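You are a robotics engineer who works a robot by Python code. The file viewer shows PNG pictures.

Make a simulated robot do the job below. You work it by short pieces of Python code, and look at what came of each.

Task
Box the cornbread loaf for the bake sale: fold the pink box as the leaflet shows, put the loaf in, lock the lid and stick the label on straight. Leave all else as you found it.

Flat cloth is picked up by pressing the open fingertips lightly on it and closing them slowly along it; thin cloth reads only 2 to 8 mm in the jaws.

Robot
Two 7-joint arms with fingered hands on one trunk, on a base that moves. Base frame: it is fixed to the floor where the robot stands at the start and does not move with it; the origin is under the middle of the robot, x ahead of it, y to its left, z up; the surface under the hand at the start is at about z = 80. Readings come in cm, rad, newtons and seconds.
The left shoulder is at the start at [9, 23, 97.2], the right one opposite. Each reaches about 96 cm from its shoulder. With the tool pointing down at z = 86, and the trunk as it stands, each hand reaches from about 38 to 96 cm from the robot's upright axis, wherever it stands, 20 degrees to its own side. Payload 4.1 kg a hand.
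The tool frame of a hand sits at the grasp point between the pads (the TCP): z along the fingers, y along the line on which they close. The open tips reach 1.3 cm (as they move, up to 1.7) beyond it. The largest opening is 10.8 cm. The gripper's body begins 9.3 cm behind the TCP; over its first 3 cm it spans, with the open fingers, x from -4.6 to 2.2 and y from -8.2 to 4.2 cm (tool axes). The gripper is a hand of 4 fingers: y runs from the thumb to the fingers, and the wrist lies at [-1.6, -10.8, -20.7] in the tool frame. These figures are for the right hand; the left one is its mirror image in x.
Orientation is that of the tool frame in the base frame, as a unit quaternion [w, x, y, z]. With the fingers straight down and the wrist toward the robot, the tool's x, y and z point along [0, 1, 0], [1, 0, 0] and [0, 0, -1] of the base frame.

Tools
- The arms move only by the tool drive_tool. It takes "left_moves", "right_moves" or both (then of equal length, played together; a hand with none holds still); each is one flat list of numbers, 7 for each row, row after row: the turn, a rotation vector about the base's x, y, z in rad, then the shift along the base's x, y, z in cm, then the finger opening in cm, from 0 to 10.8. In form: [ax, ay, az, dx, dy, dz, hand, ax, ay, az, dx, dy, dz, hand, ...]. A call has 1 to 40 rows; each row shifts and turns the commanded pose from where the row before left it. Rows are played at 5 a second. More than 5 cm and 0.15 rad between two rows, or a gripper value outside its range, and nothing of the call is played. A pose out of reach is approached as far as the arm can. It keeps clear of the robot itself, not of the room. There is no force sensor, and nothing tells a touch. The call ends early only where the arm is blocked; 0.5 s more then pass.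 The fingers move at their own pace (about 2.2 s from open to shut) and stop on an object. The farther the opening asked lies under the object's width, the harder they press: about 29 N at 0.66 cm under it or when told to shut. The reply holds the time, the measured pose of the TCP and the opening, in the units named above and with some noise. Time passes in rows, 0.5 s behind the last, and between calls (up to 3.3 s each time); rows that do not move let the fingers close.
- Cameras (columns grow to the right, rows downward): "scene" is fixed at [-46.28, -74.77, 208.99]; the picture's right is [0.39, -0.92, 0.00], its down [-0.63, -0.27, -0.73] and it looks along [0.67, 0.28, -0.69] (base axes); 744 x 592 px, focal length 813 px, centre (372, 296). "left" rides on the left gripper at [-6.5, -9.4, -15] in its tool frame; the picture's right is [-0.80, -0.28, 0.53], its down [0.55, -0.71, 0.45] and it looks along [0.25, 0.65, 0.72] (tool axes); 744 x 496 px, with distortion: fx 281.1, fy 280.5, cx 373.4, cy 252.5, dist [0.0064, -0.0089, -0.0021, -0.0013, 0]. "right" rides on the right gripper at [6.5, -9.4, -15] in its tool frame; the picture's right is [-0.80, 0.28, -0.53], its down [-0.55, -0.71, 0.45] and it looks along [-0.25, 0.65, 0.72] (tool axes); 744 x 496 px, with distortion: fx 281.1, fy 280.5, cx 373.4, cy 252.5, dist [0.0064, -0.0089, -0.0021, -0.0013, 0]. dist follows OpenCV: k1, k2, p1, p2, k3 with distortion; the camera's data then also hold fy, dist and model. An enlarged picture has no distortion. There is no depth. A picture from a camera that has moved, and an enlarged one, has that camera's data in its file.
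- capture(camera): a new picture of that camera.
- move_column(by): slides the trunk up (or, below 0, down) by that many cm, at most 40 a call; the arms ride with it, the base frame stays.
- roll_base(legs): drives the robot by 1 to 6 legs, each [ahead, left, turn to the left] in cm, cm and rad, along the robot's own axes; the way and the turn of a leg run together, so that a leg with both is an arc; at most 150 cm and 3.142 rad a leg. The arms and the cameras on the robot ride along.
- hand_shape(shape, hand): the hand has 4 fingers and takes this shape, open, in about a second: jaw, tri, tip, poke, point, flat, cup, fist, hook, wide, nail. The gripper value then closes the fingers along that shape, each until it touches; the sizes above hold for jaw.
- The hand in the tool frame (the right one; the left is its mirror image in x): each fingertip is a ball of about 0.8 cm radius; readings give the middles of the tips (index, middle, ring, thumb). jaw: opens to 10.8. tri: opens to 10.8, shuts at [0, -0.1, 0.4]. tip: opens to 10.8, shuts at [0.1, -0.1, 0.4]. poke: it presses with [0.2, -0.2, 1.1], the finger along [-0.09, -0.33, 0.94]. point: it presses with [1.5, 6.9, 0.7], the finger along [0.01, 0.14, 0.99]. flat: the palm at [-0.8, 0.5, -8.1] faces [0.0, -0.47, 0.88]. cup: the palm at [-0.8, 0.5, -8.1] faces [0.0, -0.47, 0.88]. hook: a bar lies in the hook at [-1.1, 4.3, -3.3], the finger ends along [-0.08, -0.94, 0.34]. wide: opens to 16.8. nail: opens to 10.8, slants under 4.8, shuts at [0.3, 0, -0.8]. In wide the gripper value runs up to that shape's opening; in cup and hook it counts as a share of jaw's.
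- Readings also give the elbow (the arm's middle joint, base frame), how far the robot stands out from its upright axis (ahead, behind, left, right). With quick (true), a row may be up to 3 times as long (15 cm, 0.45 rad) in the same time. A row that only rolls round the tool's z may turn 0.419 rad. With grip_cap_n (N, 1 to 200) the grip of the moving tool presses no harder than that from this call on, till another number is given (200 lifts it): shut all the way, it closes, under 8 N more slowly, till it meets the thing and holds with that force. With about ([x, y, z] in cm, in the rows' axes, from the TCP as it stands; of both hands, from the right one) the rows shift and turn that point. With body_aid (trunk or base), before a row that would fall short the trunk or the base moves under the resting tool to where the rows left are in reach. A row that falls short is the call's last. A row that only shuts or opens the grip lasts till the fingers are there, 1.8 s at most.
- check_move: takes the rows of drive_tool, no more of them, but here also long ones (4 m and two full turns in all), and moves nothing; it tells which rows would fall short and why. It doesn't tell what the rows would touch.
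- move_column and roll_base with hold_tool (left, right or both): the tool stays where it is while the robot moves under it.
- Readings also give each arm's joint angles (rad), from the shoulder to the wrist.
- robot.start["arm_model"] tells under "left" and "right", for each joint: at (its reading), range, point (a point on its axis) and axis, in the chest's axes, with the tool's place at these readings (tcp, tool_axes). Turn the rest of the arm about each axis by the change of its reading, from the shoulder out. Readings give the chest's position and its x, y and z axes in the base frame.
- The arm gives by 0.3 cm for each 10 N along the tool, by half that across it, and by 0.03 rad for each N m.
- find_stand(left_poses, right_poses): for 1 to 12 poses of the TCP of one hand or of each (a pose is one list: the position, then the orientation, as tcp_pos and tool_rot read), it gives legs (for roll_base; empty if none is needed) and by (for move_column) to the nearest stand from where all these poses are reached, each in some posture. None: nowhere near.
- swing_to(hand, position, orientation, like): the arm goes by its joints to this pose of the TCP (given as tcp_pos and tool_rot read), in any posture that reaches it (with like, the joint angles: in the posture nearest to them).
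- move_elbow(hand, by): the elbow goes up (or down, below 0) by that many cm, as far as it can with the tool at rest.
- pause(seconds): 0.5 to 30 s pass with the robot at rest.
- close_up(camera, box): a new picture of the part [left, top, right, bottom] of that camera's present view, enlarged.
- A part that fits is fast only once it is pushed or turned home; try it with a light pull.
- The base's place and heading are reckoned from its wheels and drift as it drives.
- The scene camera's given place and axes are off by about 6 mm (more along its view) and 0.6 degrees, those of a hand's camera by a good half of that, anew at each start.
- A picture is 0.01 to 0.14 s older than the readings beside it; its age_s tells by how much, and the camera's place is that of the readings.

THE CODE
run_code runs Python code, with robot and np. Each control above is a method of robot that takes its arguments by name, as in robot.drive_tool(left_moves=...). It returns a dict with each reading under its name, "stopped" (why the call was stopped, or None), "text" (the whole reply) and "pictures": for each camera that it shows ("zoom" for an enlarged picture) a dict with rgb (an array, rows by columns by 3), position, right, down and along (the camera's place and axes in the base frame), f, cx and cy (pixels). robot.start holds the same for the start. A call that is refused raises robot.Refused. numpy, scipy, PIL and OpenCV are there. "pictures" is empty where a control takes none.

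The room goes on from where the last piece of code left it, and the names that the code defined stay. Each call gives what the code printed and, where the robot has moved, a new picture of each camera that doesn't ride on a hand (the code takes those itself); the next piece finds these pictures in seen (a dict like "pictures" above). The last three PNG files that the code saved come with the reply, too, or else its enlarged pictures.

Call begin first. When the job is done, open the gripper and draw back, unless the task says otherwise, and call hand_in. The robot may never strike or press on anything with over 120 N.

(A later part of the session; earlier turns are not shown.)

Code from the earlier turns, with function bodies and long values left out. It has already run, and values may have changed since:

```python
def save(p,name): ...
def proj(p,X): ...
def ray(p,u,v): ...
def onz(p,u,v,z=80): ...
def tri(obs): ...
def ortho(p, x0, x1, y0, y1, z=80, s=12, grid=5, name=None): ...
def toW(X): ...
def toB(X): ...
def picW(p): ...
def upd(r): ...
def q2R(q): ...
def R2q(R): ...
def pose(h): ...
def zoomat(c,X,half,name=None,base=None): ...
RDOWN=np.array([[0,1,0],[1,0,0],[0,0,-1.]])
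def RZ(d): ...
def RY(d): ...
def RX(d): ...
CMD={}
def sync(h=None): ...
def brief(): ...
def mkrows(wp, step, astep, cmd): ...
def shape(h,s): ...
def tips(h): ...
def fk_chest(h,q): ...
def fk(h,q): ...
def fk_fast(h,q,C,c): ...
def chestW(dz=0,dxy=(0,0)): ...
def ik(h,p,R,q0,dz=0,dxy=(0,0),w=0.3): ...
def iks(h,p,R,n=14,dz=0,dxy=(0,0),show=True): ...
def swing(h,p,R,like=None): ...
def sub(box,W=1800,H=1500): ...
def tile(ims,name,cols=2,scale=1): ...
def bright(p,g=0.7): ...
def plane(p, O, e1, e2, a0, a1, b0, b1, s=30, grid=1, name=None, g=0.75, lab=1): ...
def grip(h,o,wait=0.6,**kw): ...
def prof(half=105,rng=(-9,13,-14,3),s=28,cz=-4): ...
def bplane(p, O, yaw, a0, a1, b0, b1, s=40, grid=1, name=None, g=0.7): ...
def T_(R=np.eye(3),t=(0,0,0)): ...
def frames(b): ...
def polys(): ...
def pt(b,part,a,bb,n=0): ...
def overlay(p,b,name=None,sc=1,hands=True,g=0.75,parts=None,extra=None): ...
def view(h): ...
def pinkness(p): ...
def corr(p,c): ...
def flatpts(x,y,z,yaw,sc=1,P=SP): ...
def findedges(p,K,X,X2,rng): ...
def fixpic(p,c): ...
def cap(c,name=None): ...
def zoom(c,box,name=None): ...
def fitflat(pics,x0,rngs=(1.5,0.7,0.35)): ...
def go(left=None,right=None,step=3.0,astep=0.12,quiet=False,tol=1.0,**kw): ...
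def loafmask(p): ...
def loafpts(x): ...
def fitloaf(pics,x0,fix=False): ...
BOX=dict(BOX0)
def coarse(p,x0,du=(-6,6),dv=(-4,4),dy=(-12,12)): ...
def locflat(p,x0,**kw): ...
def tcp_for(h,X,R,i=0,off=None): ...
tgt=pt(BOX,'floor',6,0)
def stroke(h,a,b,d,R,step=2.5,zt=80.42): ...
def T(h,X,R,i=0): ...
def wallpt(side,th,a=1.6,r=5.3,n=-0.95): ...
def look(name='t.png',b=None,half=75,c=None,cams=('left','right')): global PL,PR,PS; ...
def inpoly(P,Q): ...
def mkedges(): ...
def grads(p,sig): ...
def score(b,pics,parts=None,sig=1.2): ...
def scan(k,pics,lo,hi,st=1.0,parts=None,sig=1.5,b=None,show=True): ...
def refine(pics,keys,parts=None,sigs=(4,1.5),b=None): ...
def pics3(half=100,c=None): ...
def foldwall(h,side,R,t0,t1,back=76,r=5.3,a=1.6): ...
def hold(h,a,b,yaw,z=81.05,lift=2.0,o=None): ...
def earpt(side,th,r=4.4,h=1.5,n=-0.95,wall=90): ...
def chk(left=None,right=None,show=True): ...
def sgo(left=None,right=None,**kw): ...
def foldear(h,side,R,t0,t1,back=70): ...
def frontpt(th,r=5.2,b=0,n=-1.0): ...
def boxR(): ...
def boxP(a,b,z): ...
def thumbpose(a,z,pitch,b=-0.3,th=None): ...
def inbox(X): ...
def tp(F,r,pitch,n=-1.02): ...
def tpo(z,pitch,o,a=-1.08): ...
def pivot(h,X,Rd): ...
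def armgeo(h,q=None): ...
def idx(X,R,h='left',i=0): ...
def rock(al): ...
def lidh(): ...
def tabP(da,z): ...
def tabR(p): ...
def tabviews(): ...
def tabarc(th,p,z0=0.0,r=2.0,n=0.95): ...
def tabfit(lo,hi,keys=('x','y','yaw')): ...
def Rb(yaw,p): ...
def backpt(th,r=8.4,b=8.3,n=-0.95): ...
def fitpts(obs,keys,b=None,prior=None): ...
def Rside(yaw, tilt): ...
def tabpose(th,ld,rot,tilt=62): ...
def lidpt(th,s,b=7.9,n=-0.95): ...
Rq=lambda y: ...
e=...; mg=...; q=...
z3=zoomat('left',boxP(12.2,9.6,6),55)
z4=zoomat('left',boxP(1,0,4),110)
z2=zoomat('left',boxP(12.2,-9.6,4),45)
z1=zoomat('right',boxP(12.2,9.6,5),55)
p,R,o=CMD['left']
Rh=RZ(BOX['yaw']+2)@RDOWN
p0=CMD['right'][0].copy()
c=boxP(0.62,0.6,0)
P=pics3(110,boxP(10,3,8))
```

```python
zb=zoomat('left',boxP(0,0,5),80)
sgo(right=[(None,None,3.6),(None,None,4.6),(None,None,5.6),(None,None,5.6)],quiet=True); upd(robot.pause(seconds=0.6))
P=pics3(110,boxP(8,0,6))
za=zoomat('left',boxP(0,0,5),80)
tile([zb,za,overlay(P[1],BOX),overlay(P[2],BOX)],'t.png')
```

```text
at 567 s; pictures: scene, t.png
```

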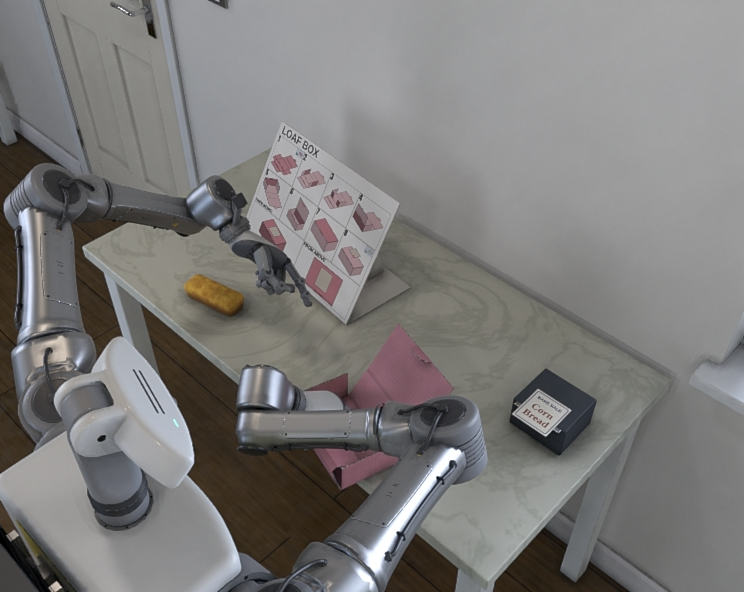

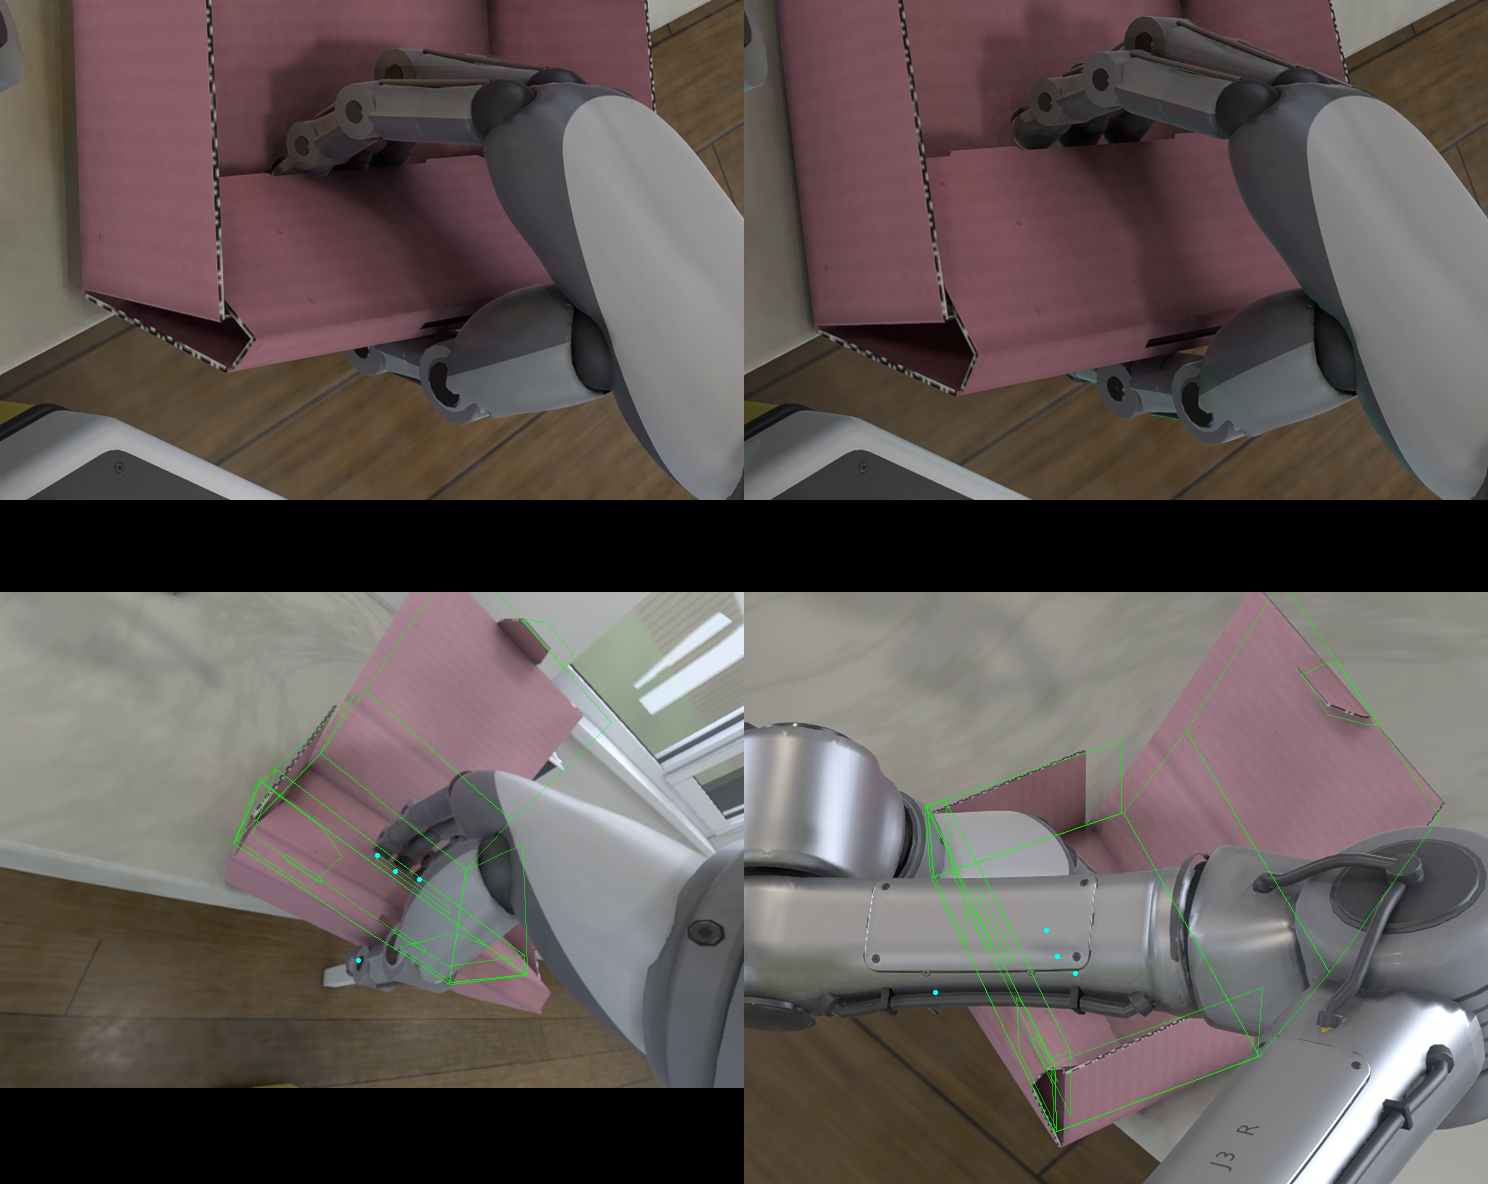

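```python
import linecache
print(go.__code__.co_filename, tabpose.__code__.co_filename)
ks=[k for k in linecache.cache.keys() if not k.startswith('/usr') and 'site-packages' not in k]
print(len(ks),ks[-5:])
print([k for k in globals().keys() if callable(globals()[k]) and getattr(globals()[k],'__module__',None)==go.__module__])
```

```text
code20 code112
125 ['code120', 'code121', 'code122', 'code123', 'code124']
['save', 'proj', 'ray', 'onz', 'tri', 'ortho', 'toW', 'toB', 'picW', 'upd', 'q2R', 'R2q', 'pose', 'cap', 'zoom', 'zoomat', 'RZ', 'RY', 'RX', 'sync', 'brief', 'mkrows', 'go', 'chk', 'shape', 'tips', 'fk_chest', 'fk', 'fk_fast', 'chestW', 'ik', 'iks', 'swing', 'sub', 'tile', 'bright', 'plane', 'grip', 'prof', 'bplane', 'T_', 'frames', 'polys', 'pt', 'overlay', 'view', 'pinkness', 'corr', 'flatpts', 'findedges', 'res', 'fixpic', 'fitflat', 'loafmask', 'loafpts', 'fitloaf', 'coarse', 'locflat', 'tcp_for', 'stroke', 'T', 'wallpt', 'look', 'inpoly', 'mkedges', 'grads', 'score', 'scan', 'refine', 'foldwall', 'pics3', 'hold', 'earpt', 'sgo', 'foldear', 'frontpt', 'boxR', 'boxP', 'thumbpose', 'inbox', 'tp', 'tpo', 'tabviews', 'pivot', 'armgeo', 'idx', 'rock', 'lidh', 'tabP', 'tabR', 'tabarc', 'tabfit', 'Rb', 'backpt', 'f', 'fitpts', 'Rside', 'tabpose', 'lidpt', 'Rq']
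at 567 s; pictures: none, as the robot has not moved
```

```python
src={int(k[4:]):''.join(linecache.cache[k][2]) for k in ks if k.startswith('code')}
i0=[i for i in sorted(src) if 'def thumbpose' in src[i]]
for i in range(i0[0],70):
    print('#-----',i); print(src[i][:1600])
p0,R0,o=CMD['right']
sgo(right=[(p0+boxR()@[0.6,0,0],None,7.0),(p0+boxR()@[1.2,0,0],None,8.4),(p0+boxR()@[1.8,0,0],None,9.6),(None,None,9.6),(None,None,9.6)],quiet=True); upd(robot.pause(seconds=0.6))
print([inbox(t).round(2) for t in tips('right')])
P=pics3(110,boxP(8,0,6))
za=zoomat('left',boxP(3,0,5),90)
tile([overlay(P[0],None),overlay(za,None),overlay(P[1],None),overlay(P[2],None)],'t.png')
```

```text
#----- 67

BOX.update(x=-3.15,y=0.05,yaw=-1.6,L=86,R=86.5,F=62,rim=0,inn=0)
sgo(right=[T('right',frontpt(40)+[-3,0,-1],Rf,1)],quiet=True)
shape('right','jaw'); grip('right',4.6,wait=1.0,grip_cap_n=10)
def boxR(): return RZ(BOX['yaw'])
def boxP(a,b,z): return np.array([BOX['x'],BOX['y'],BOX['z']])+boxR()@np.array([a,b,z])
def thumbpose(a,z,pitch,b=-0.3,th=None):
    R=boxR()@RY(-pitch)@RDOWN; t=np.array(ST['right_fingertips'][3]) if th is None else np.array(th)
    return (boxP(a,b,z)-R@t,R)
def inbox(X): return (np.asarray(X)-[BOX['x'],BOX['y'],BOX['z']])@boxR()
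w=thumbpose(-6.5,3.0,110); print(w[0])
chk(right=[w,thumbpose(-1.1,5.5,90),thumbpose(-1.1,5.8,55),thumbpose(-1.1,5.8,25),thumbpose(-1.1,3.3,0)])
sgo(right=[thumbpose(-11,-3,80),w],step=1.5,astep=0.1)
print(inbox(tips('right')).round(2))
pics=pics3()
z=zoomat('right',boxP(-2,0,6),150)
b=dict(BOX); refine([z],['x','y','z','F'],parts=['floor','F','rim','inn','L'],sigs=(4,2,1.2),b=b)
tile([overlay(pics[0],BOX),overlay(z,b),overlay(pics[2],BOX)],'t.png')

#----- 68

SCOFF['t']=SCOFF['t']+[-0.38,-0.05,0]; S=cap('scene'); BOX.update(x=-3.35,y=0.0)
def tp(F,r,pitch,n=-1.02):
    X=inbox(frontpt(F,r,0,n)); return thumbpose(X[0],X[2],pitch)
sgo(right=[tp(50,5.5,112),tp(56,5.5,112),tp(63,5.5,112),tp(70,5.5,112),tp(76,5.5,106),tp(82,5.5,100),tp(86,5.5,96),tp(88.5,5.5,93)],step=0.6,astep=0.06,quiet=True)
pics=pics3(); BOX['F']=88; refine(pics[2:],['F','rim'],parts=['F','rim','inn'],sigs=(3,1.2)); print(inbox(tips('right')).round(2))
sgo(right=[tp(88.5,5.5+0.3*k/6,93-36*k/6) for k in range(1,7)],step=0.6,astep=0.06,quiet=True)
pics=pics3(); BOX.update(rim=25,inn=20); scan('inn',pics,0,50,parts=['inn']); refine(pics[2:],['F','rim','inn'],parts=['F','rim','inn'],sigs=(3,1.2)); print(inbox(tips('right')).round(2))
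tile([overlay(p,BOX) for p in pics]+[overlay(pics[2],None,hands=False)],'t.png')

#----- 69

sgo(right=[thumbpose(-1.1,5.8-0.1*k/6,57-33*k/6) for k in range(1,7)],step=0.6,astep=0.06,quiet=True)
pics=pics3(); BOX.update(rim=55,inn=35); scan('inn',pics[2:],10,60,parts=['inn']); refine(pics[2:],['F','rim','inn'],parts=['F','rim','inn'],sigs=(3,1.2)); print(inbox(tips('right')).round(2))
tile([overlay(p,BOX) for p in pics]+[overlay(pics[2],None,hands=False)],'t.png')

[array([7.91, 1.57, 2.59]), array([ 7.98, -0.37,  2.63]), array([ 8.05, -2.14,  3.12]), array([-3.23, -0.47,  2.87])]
at 569 s; pictures: scene, t.png
```

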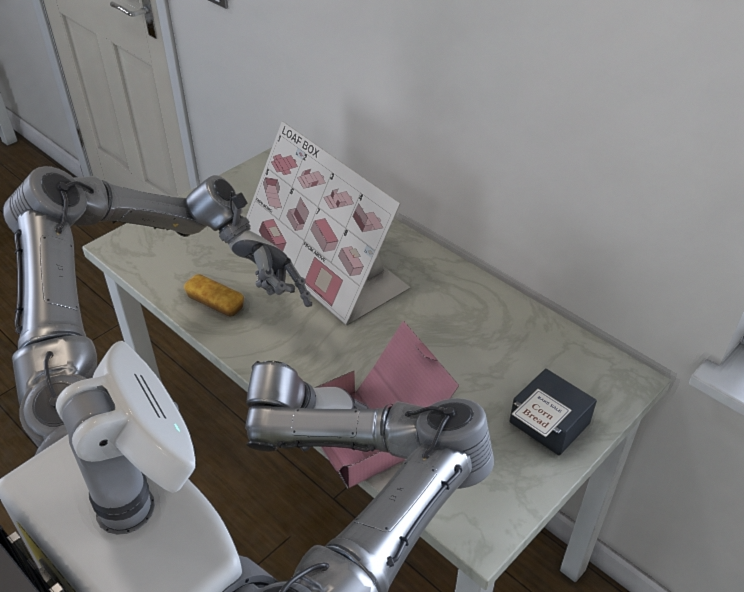

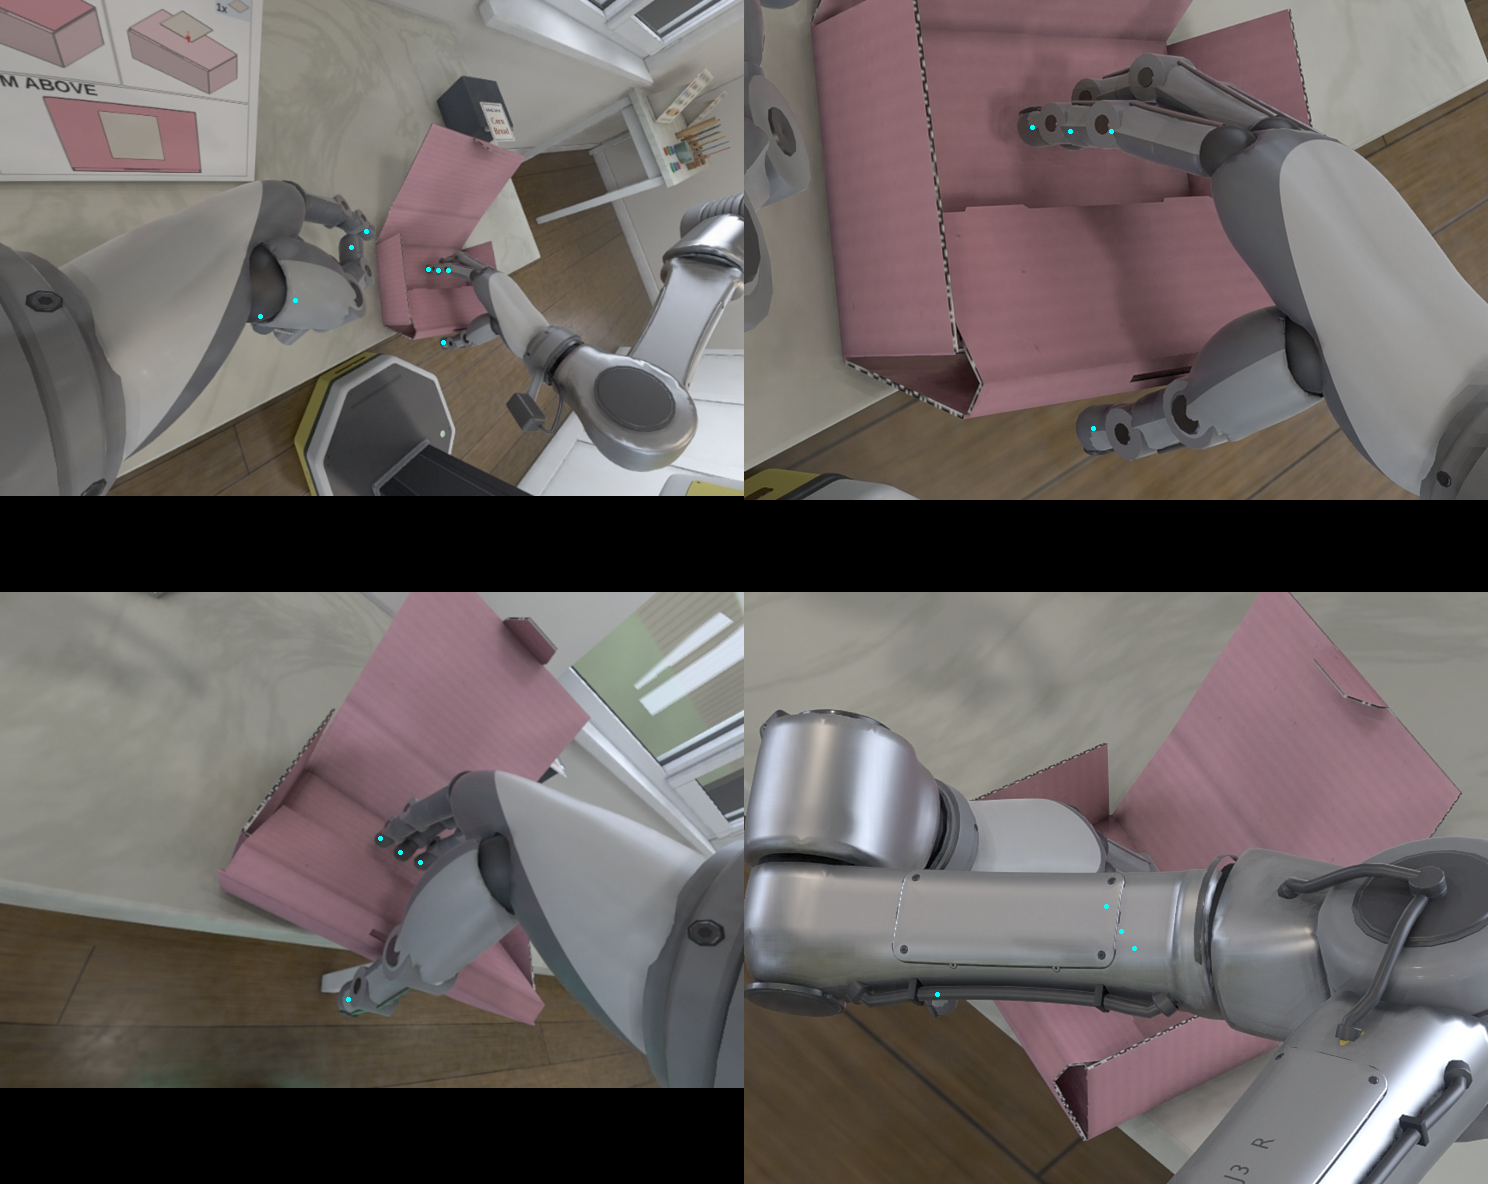

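```python
p0,R0,o=CMD['right']
sgo(right=[(p0+boxR()@[-0.8,0,0.5],None,10.6),(None,None,10.6),(p0+boxR()@[-1.5,0,2],None),(p0+boxR()@[-2,0,7],None),(p0+boxR()@[-5,-3,12],None)],step=0.8,quiet=True)
P=pics3(110,boxP(8,0,6))
za=zoomat('left',boxP(3,0,5),90)
b7=dict(BOX); b7.update(F=62,rim=58,inn=58,yaw=-17,x=-1.7)
refine(P,['x','y','yaw'],b=b7,parts=['floor','L','R','B','lid'],sigs=(6,3,1.5))
refine(P,['F','rim','inn'],b=b7,parts=['F','rim','inn'],sigs=(5,3,1.5))
tile([overlay(P[0],b7),overlay(za,None),overlay(P[1],b7),overlay(P[2],b7)],'t.png')
```

```text
{'x': -1.51, 'y': -1.09, 'yaw': -14.6}
{'F': 75.21, 'rim': 39.82, 'inn': 74.43}
at 573 s; pictures: scene, t.png
```

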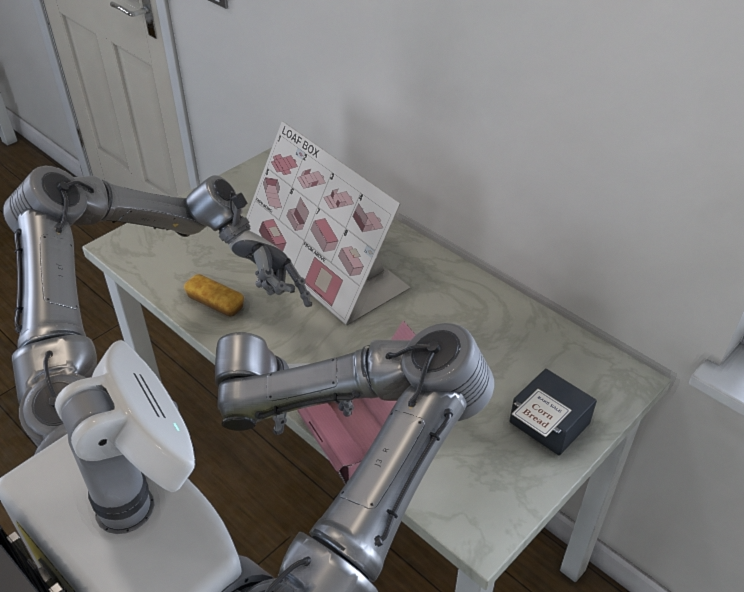

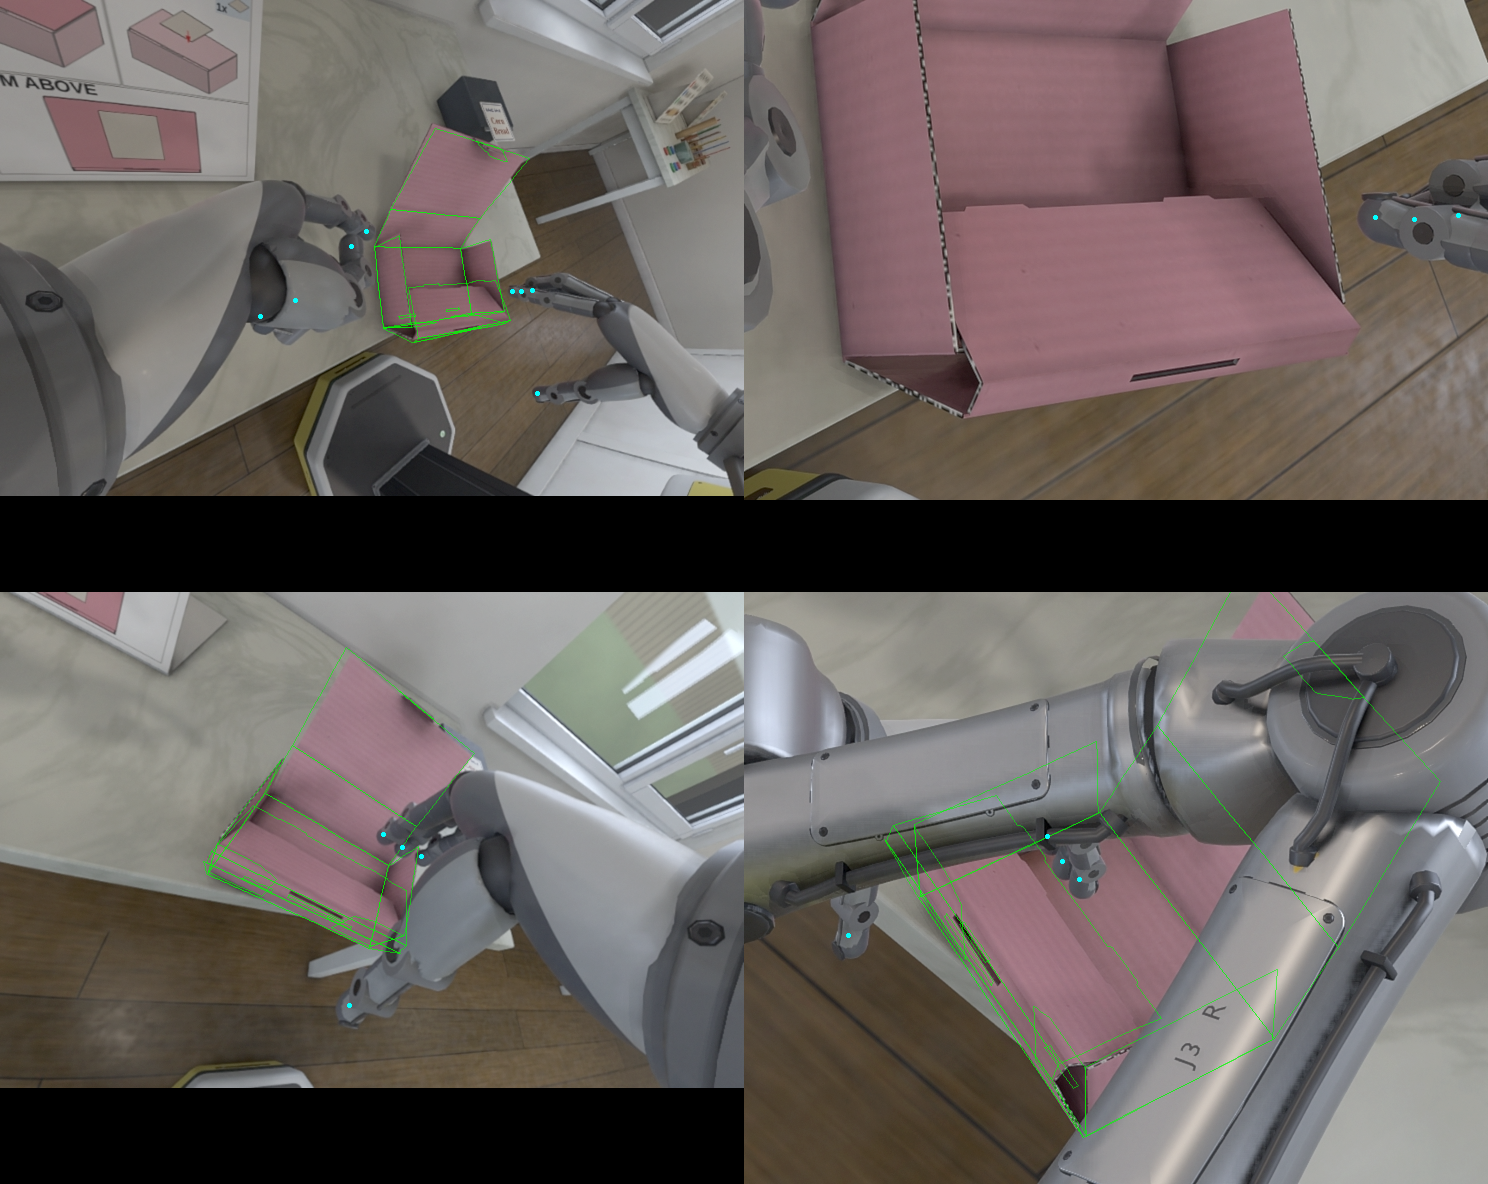

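```python
obs=[(za,'floor',0,9.62,(101,360)),(za,'L',0.15,6.62,(212,351)),(za,'F',-6.7,9.62,(221,415)),(za,'rim',-1.2,9.42,(237,384)),(za,'rim',-1.2,-9.42,(614,326)),(za,'F',-6.7,-9.62,(605,352)),
(za,'inn',-6.55,-9.1,(509,197)),(za,'inn',-6.55,3.5,(283,208)),(za,'inn',-6.55,-3.5,(417,201)),(za,'R',12.28,-6.62,(545,10)),(za,'R',12.28,0,(423,45)),
(P[2],'floor',0,-9.62,(342,545)),(P[2],'R',0.15,-6.62,(341,473))]
b7=fitpts(obs,['x','y','yaw','F','rim','inn','L','R'],b=b7)
BOX.update(b7)
Rl=RZ(BOX['yaw']-90)@RDOWN
o1=iks('left',boxP(9,9.62,12),Rl,n=10)
o2=iks('left',[15.5,5.6,84.6],RZ(-90)@RDOWN,n=10)
o3=iks('left',[11,46,82.2],RZ(10)@RDOWN,n=10)
o4=iks('left',[13,-4,83],RDOWN,n=10)
```

```text
{'x': -1.33, 'y': -1.2, 'yaw': -16.06, 'F': 75.08, 'rim': 67.19, 'inn': 70.62, 'L': 88.75, 'R': 90.31} res [ 0.01 -0.05  0.01  0.07 -0.03  0.02 -0.01 -0.02  0.03  0.04  0.01 -0.02
  0.01 -0.02 -0.01 -0.   -0.02  0.01  0.02 -0.18  0.03 -0.11 -0.15  0.08
 -0.09  0.05]
left [ 1.33  1.08 -1.44  1.44 -0.83  1.18  1.69] margin 0.82 elbow [-11.  36. 117.] wrist [ 15.  16. 113.]
left [ 1.14  1.05 -0.96  1.78  2.02 -1.31 -0.96] margin 0.70 elbow [-12.  37. 112.] wrist [ 15.  16. 113.]
left [ 1.99 -0.14  2.42  1.37 -1.55 -1.8  -2.59] margin 0.15 elbow [ -7.  -7. 125.] wrist [ 15.  16. 113.]
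left [ 2.06 -0.09  2.52  1.79  1.44  1.7   0.16] margin 0.05 elbow [ -7.  -7. 128.] wrist [ 15.  16. 113.]
left [ 2.12  0.72 -2.57  1.51 -2.86 -0.93 -2.02] margin 0.00 elbow [ -9.  19. 137.] wrist [ 15.  16. 113.]
left [ 1.19  0.98 -1.38  1.26 -0.92  1.03  1.81] margin 0.98 elbow [-10.  34. 111.] wrist [ 17.  16. 105.]
left [ 1.02  0.94 -0.93  1.64  1.8  -1.18 -0.82] margin 0.83 elbow [-12.  35. 106.] wrist [ 17.  16. 105.]
left [ 1.77 -0.16  2.25  1.22 -1.24 -1.71 -2.31] margin 0.24 elbow [ -5.  -5. 117.] wrist [ 17.  16. 105.]
left [ 1.84 -0.14  2.45  1.63  1.77  1.66  0.42] margin 0.12 elbow [ -5.  -6. 119.] wrist [ 17.  16. 105.]
left [ 1.94  0.65 -2.55  1.33 -2.76 -0.79 -1.92] margin 0.01 elbow [ -5.  18. 130.] wrist [ 17.  16. 105.]
left [ 0.27  1.39 -0.48  1.74  0.96 -0.84  0.69] margin 0.77 elbow [-34.  48. 107.] wrist [  0.  46. 103.]
left [ 1.3   0.19  1.73  1.46 -0.66 -1.43 -1.25] margin 0.58 elbow [ -3.  13. 105.] wrist [  0.  46. 103.]
left [ 0.36  0.57  0.4   1.67  0.48 -1.56 -0.05] margin 0.45 elbow [-26.  31.  86.] wrist [  0.  46. 103.]
left [1.41 0.22 2.16 1.72 2.46 1.36 1.41] margin 0.40 elbow [ -2.  12. 108.] wrist [  0.  46. 103.]
left [ 0.72  1.57 -1.1   1.37 -1.57  0.55 -2.91] margin 0.09 elbow [-30.  48. 116.] wrist [  0.  46. 103.]
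left [ 1.67  1.51 -2.57  1.48 -0.48  0.04  2.67] margin 0.00 elbow [-25.  44. 126.] wrist [  0.  46. 103.]
left [ 1.55  0.81 -1.66  1.79 -2.23  1.08 -1.58] margin 0.63 elbow [ -5.  26. 120.] wrist [  2.  -2. 104.]
left [ 1.07  0.79 -1.32  2.06  0.55 -1.44  1.55] margin 0.45 elbow [ -9.  30. 104.] wrist [  2.  -2. 104.]
left [ 0.57  0.25 -0.59  1.95  0.1  -1.77  0.78] margin 0.24 elbow [-18.  16.  84.] wrist [  2.  -2. 104.]
left [ 0.47 -0.36  0.25  2.    2.8   1.68  2.89] margin 0.04 elbow [-25.  -3.  83.] wrist [  2.  -2. 104.]
at 573 s; pictures: none, as the robot has not moved
```

```python
sgo(right=[(np.array([-6,-16,98.]),RZ(-5)@RDOWN)],quiet=True)
p,R,o=CMD['left']
sgo(left=[(np.array([2,22,106.]),None)],quiet=True)
shape('left','tri')
tgt=np.array([3,16,104.])
q,e,mg,pts=ik('left',tgt,Rl,np.array([1.14,1.05,-0.96,1.78,2.02,-1.31,-0.96])); print(q.round(2),e,mg)
swing('left',tgt,Rl,like=q)
grip('left',4.0,wait=0.3,grip_cap_n=8)
sgo(left=[(boxP(9.2,9.62,15),Rl),(boxP(9.2,9.62,9.5),Rl)],step=2.5)
print({k:v.round(0).tolist() for k,v in armgeo('left').items()})
P=pics3(110,boxP(8,0,6))
tile([overlay(p,BOX) for p in P],'t.png')
```

```text
['right hand would fall short: row 3 (row 3: joint 4 at its end (1 is at the shoulder); short by 4.4 cm and 0.087 rad; another posture of the arm reaches the last pose; with body_aid the robot looks for a place from which the rows are in reach)']
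Traceback (most recent call last):
  File "code129", line 1, in <module>
    sgo(right=[(np.array([-6,-16,98.]),RZ(-5)@RDOWN)],quiet=True)
    ~~~^^^^^^^^^^^^^^^^^^^^^^^^^^^^^^^^^^^^^^^^^^^^^^^^^^^^^^^^^^
  File "code54", line 14, in sgo
    if not chk(left,right,False): raise RuntimeError('out of reach')
                                  ^^^^^^^^^^^^^^^^^^^^^^^^^^^^^^^^^^
RuntimeError: out of reach
at 573 s; pictures: scene
```

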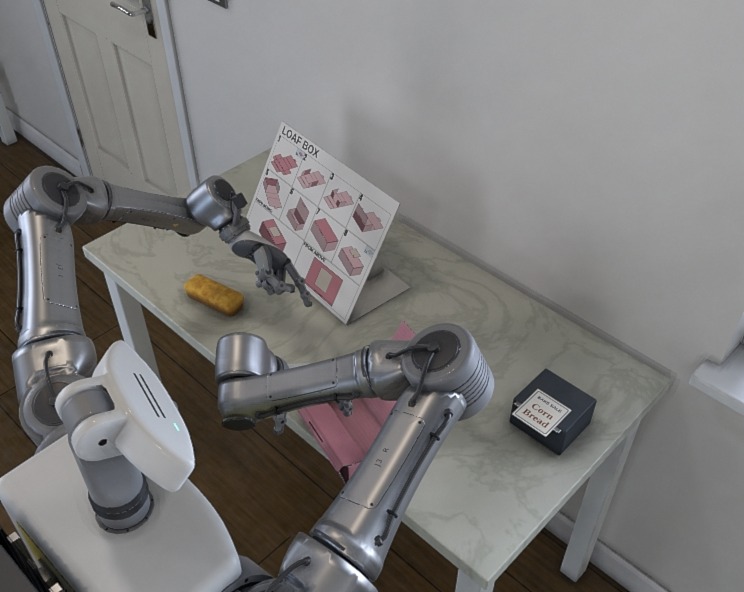

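```python
sgo(right=[(np.array([-1,-10,98.]),RZ(-10)@RDOWN),(np.array([5,-24,99.]),RZ(-5)@RDOWN)],quiet=True)
p,R,o=CMD['left']
sgo(left=[(np.array([2,22,106.]),None)],quiet=True)
shape('left','tri')
tgt=np.array([3,16,104.])
q,e,mg,pts=ik('left',tgt,Rl,np.array([1.14,1.05,-0.96,1.78,2.02,-1.31,-0.96])); print(q.round(2),e,mg)
swing('left',tgt,Rl,like=q)
grip('left',4.0,wait=0.3,grip_cap_n=8)
sgo(left=[(boxP(9.2,9.62,15),Rl),(boxP(9.2,9.62,9.5),Rl)],step=2.5)
print({k:v.round(0).tolist() for k,v in armgeo('left').items()})
P=pics3(110,boxP(8,0,6))
tile([overlay(p,BOX) for p in P],'t.png')
```

```text
left tri 10.2 [[-0.93, 6.09, 0.46], [0.98, 5.37, 0.46], [2.67, -0.79, -5.94], [0.69, -5.91, 0.4]]
[ 1.21  1.41 -0.83  1.89  2.33 -1.47 -1.02] 0.0016605039635575814 0.5359989519597232
left tcp [  3.04  15.96 103.97] err [ 0.04 -0.04 -0.03] rot err [ 0.1  0.  -0.2] open 10.54 tri q [ 1.24  1.43 -0.86  1.9   2.34 -1.45 -1.03] elb [-22.  43. 120.]
right tcp [  4.92 -24.31  99.28] err [-0.08 -0.31  0.28] rot err [ 0.  0. -0.] open 10.41 jaw q [ 1.76  1.06 -1.64  2.46  1.02 -1.4   1.96] elb [-11. -58. 128.]
Traceback (most recent call last):
  File "code130", line 8, in <module>
    grip('left',4.0,wait=0.3,grip_cap_n=8)
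    ~~~~^^^^^^^^^^^^^^^^^^^^^^^^^^^^^^^^^^
  File "code13", line 18, in grip
    if wait: upd(robot.pause(seconds=wait))
                 ~~~~~~~~~~~^^^^^^^^^^^^^^
Refused: 0.3 is not a number from 0.5 to 30
at 585 s; pictures: scene
```

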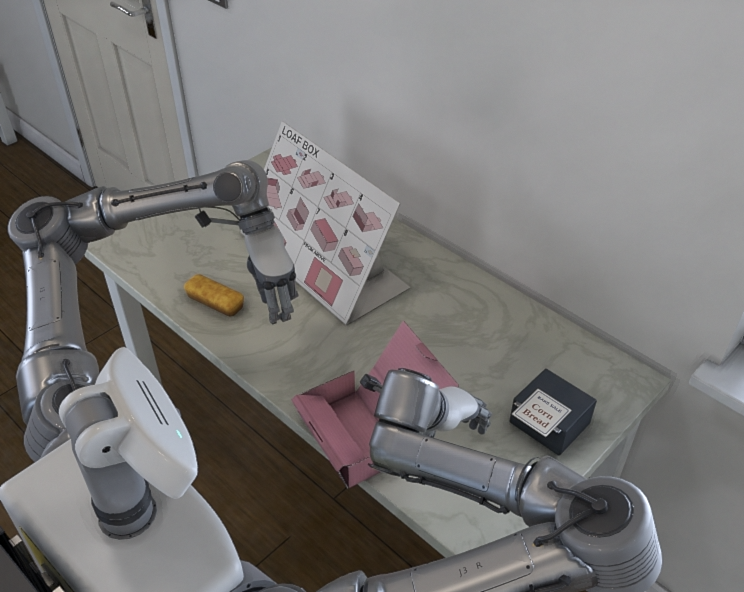

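```python
sgo(left=[(boxP(9.0,9.62,16),Rl),(boxP(9.0,9.62,9.0),Rl)],step=2.5)
print({k:v.round(0).tolist() for k,v in armgeo('left').items()})
P=pics3(110,boxP(8,0,6))
zl=zoomat('right',np.array([31,-28.5,86]),90)
tile([overlay(p,BOX) for p in P]+[zl],'t.png')
```

```text
left tcp [ 9.8   5.43 88.92] err [-0.18 -0.12 -0.23] rot err [-0.1  0.1 -0.1] open 4.13 tri q [ 1.15  1.07 -1.02  1.79  2.04 -1.25 -1.  ] elb [-13.  37. 112.]
right tcp [  4.92 -24.34  99.28] err [-0.08 -0.34  0.28] rot err [ 0.  0. -0.] open 10.41 jaw q [ 1.76  1.06 -1.63  2.46  1.03 -1.41  1.96] elb [-11. -58. 128.]
{'wrist': [14.0, 16.0, 110.0], 'fore': [9.0, 12.0, 113.0], 'cap': [7.0, 10.0, 115.0], 'top': [17.0, 18.0, 108.0], 'j5': [-4.0, 30.0, 112.0], 'elbow': [-13.0, 37.0, 111.0]}
at 587 s; pictures: scene, t.png
```

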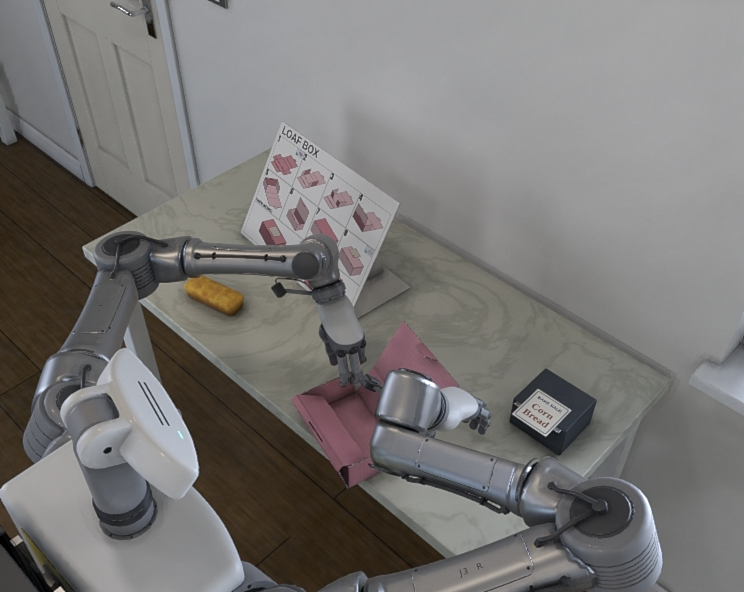

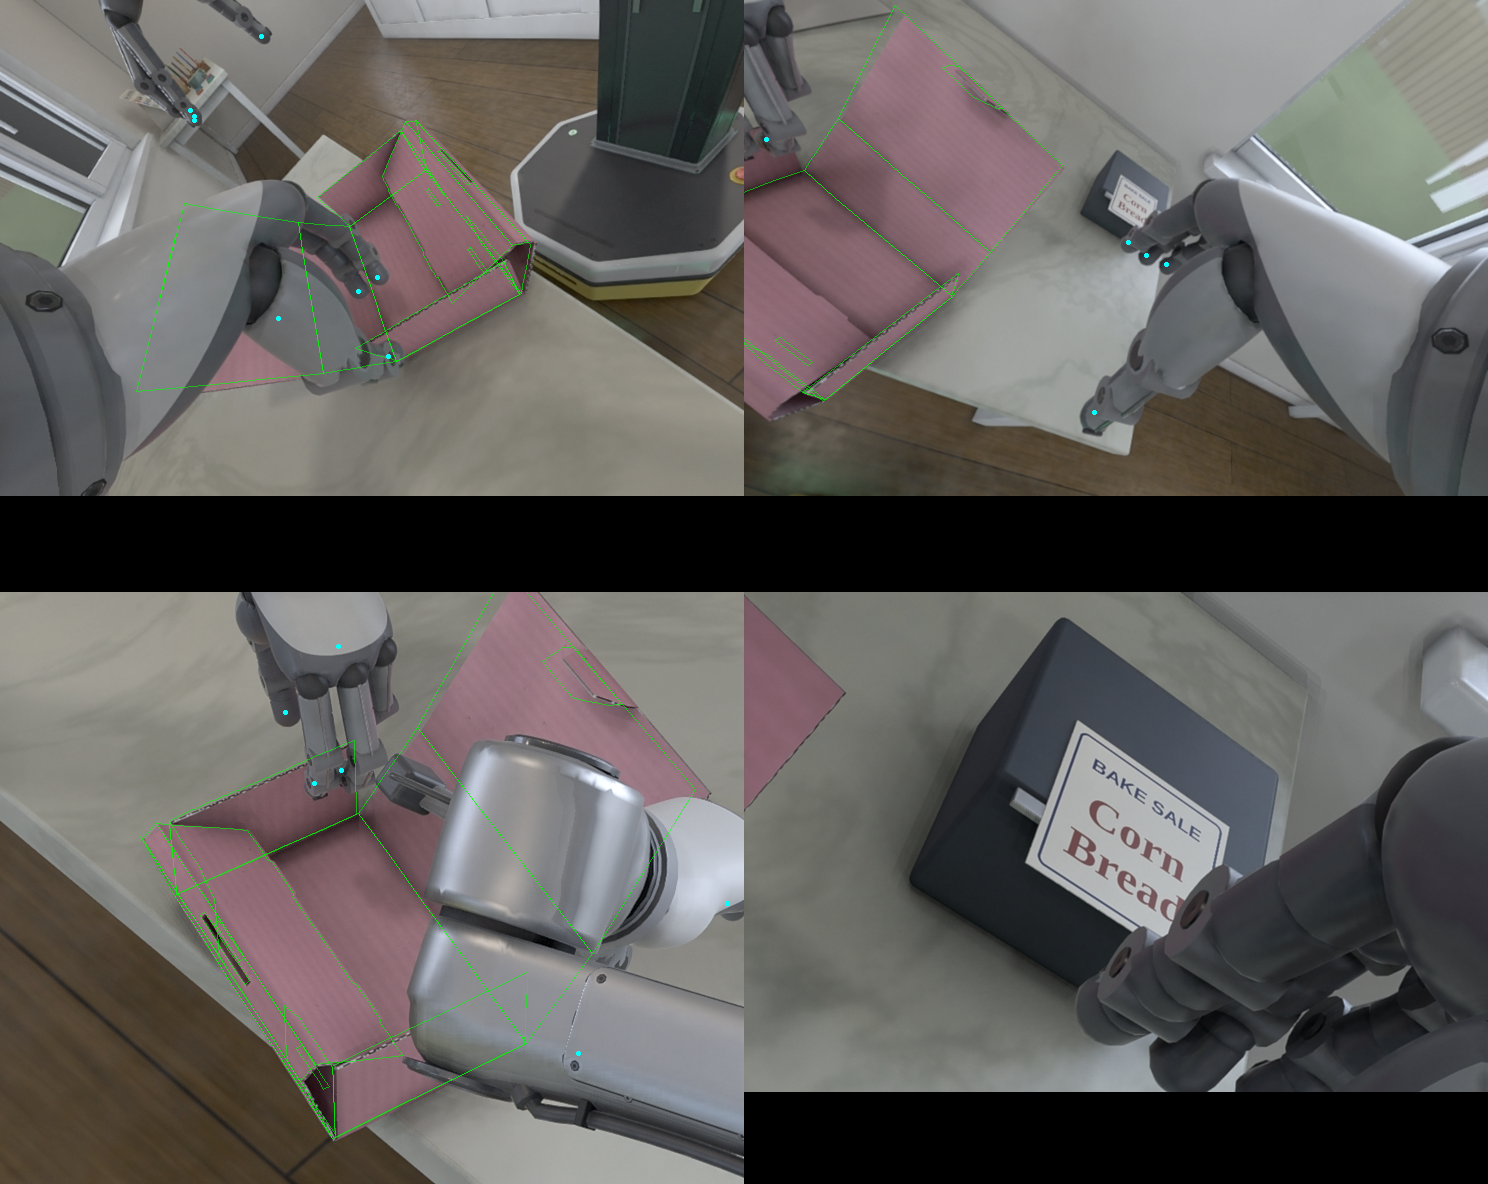

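```python
G0=boxP(8.6,9.75,4.9)+[0.1,0.1,0.1]
sgo(left=[(G0,Rl)],step=1,quiet=True)
sgo(left=[(None,None,2.5),(None,None,1.2),(None,None,0.0)],quiet=True,grip_cap_n=8); upd(robot.pause(seconds=1.0)); brief()
loc=inbox(G0)
def movebox(x,y,yaw):
    return (np.array([x,y,BOX['z']])+RZ(yaw)@loc,RZ(yaw-90)@RDOWN)
sgo(left=[movebox(2.5,-2,-9),movebox(6.5,-3,0)],step=0.8,astep=0.04)
P=pics3(110,np.array([13,-3,86]))
b8=dict(BOX); b8.update(x=6.5,y=-3,yaw=0,B=52)
refine(P,['x','y','yaw'],b=b8,parts=['floor','L','R','F','rim','inn'],sigs=(6,3,1.5))
tile([overlay(p,b8) for p in P],'t.png')
```

```text
left tcp [ 9.76  5.79 84.96] err [ 0.03 -0.1  -0.19] rot err [ 0.   0.  -0.1] open 0.0 tri q [ 1.09  1.05 -1.03  1.77  1.99 -1.22 -1.03] elb [-13.  36. 110.]
right tcp [  4.91 -24.33  99.27] err [-0.09 -0.33  0.27] rot err [ 0.  0. -0.] open 10.41 jaw q [ 1.76  1.06 -1.63  2.46  1.03 -1.41  1.96] elb [-11. -58. 128.]
left tcp [15.29  6.8  85.11] err [ 0.12 -0.07 -0.04] rot err [ 0.2 -0.1 -0.3] open 0.02 tri q [ 1.1   1.02 -1.05  1.65  1.91 -1.11 -0.86] elb [-12.  36. 110.]
right tcp [  4.91 -24.33  99.27] err [-0.09 -0.33  0.27] rot err [ 0.  0. -0.] open 10.41 jaw q [ 1.75  1.06 -1.64  2.46  1.02 -1.41  1.96] elb [-10. -59. 128.]
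{'x': 6.05, 'y': -2.24, 'yaw': -3.08}
at 595 s; pictures: scene, t.png
```

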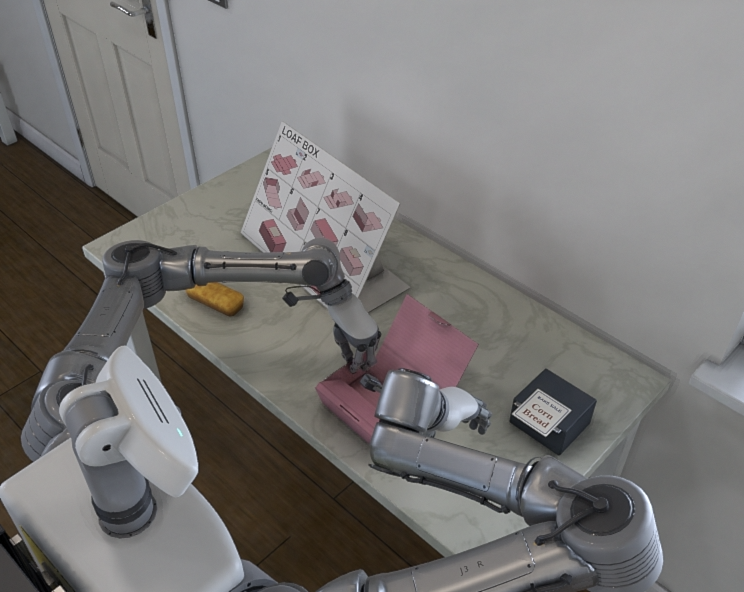

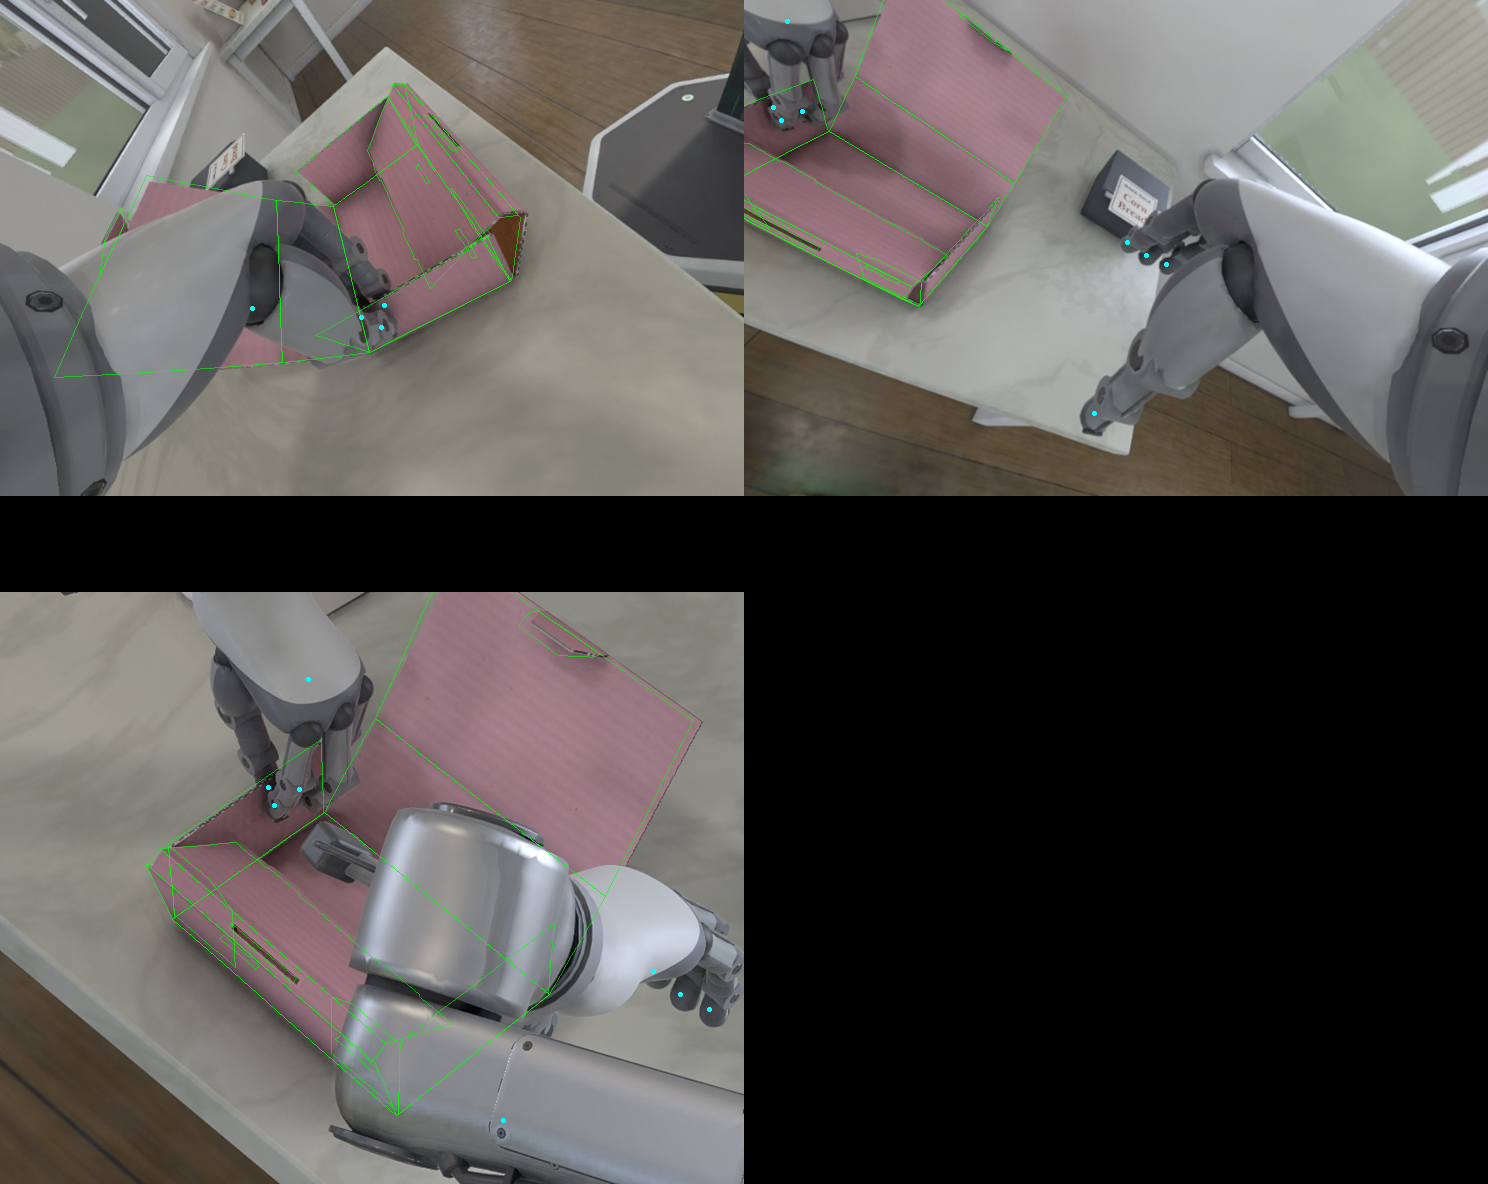

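```python
grip('left',3.2,wait=0.8)
p,R,o=CMD['left']
sgo(left=[(p+[0,0,5],None)],step=1.5,quiet=True)
P=pics3(110,np.array([13,-3,86]))
refine(P,['x','y','yaw'],b=b8,parts=['floor','L','R','F','rim','inn'],sigs=(3,1.5)); refine(P,['B','lid'],b=b8,sigs=(3,1.5)); BOX.update(b8)
Rl=RZ(BOX['yaw']-90)@RDOWN
sgo(left=[(boxP(9.9,3.6,10),Rl,1.2),(boxP(9.9,3.6,2.2),Rl,1.2)],step=1.5,quiet=True)
sgo(left=[(boxP(9.9,3.6,1.05),Rl,1.2)],step=0.4); print([inbox(t).round(2).tolist() for t in tips('left')])
def tpo(z,pitch,o,a=-1.08):
    P,R=thumbpose(a,z,pitch,th=[-0.35,-(o/2+0.78),0.27]); return (P,R,o)
w=tpo(5.8,35,4.6,a=-4.3)
print(chk(right=[(w[0]+[-1,-6,9],w[1],4.6),(w[0]+[-1,0,5],w[1]),w,tpo(5.7,30,4.6),tpo(3.0,-5,1.35)]))
P=pics3(110,np.array([13,-3,86]))
tile([overlay(p,BOX) for p in P],'t.png')
```

```text
left open 3.42 [[-0.92, 2.41, 0.35], [0.97, 2.38, 0.46], [2.71, -0.69, -6.01], [0.19, -2.37, 0.3]]
{'x': 6.05, 'y': -2.33, 'yaw': -2.59}
{'B': 50.41, 'lid': 5.31}
left tcp [16.06  0.91 81.52] err [-0.04  0.09  0.32] rot err [ 0.  0. -0.] open 1.38 tri q [ 1.11  0.87 -1.09  1.59  1.84 -1.08 -0.85] elb [-10.  32. 107.]
right tcp [  4.82 -24.35  99.31] err [-0.18 -0.35  0.31] rot err [ 0.  0. -0.] open 10.41 jaw q [ 1.75  1.06 -1.64  2.46  1.02 -1.41  1.96] elb [-11. -58. 128.]
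[[8.98, 2.36, 0.95], [10.77, 2.33, 0.99], [12.59, 4.48, 7.37], [9.85, 5.05, 1.03]]
['every row is in reach']
True
at 602 s; pictures: scene, t.png
```

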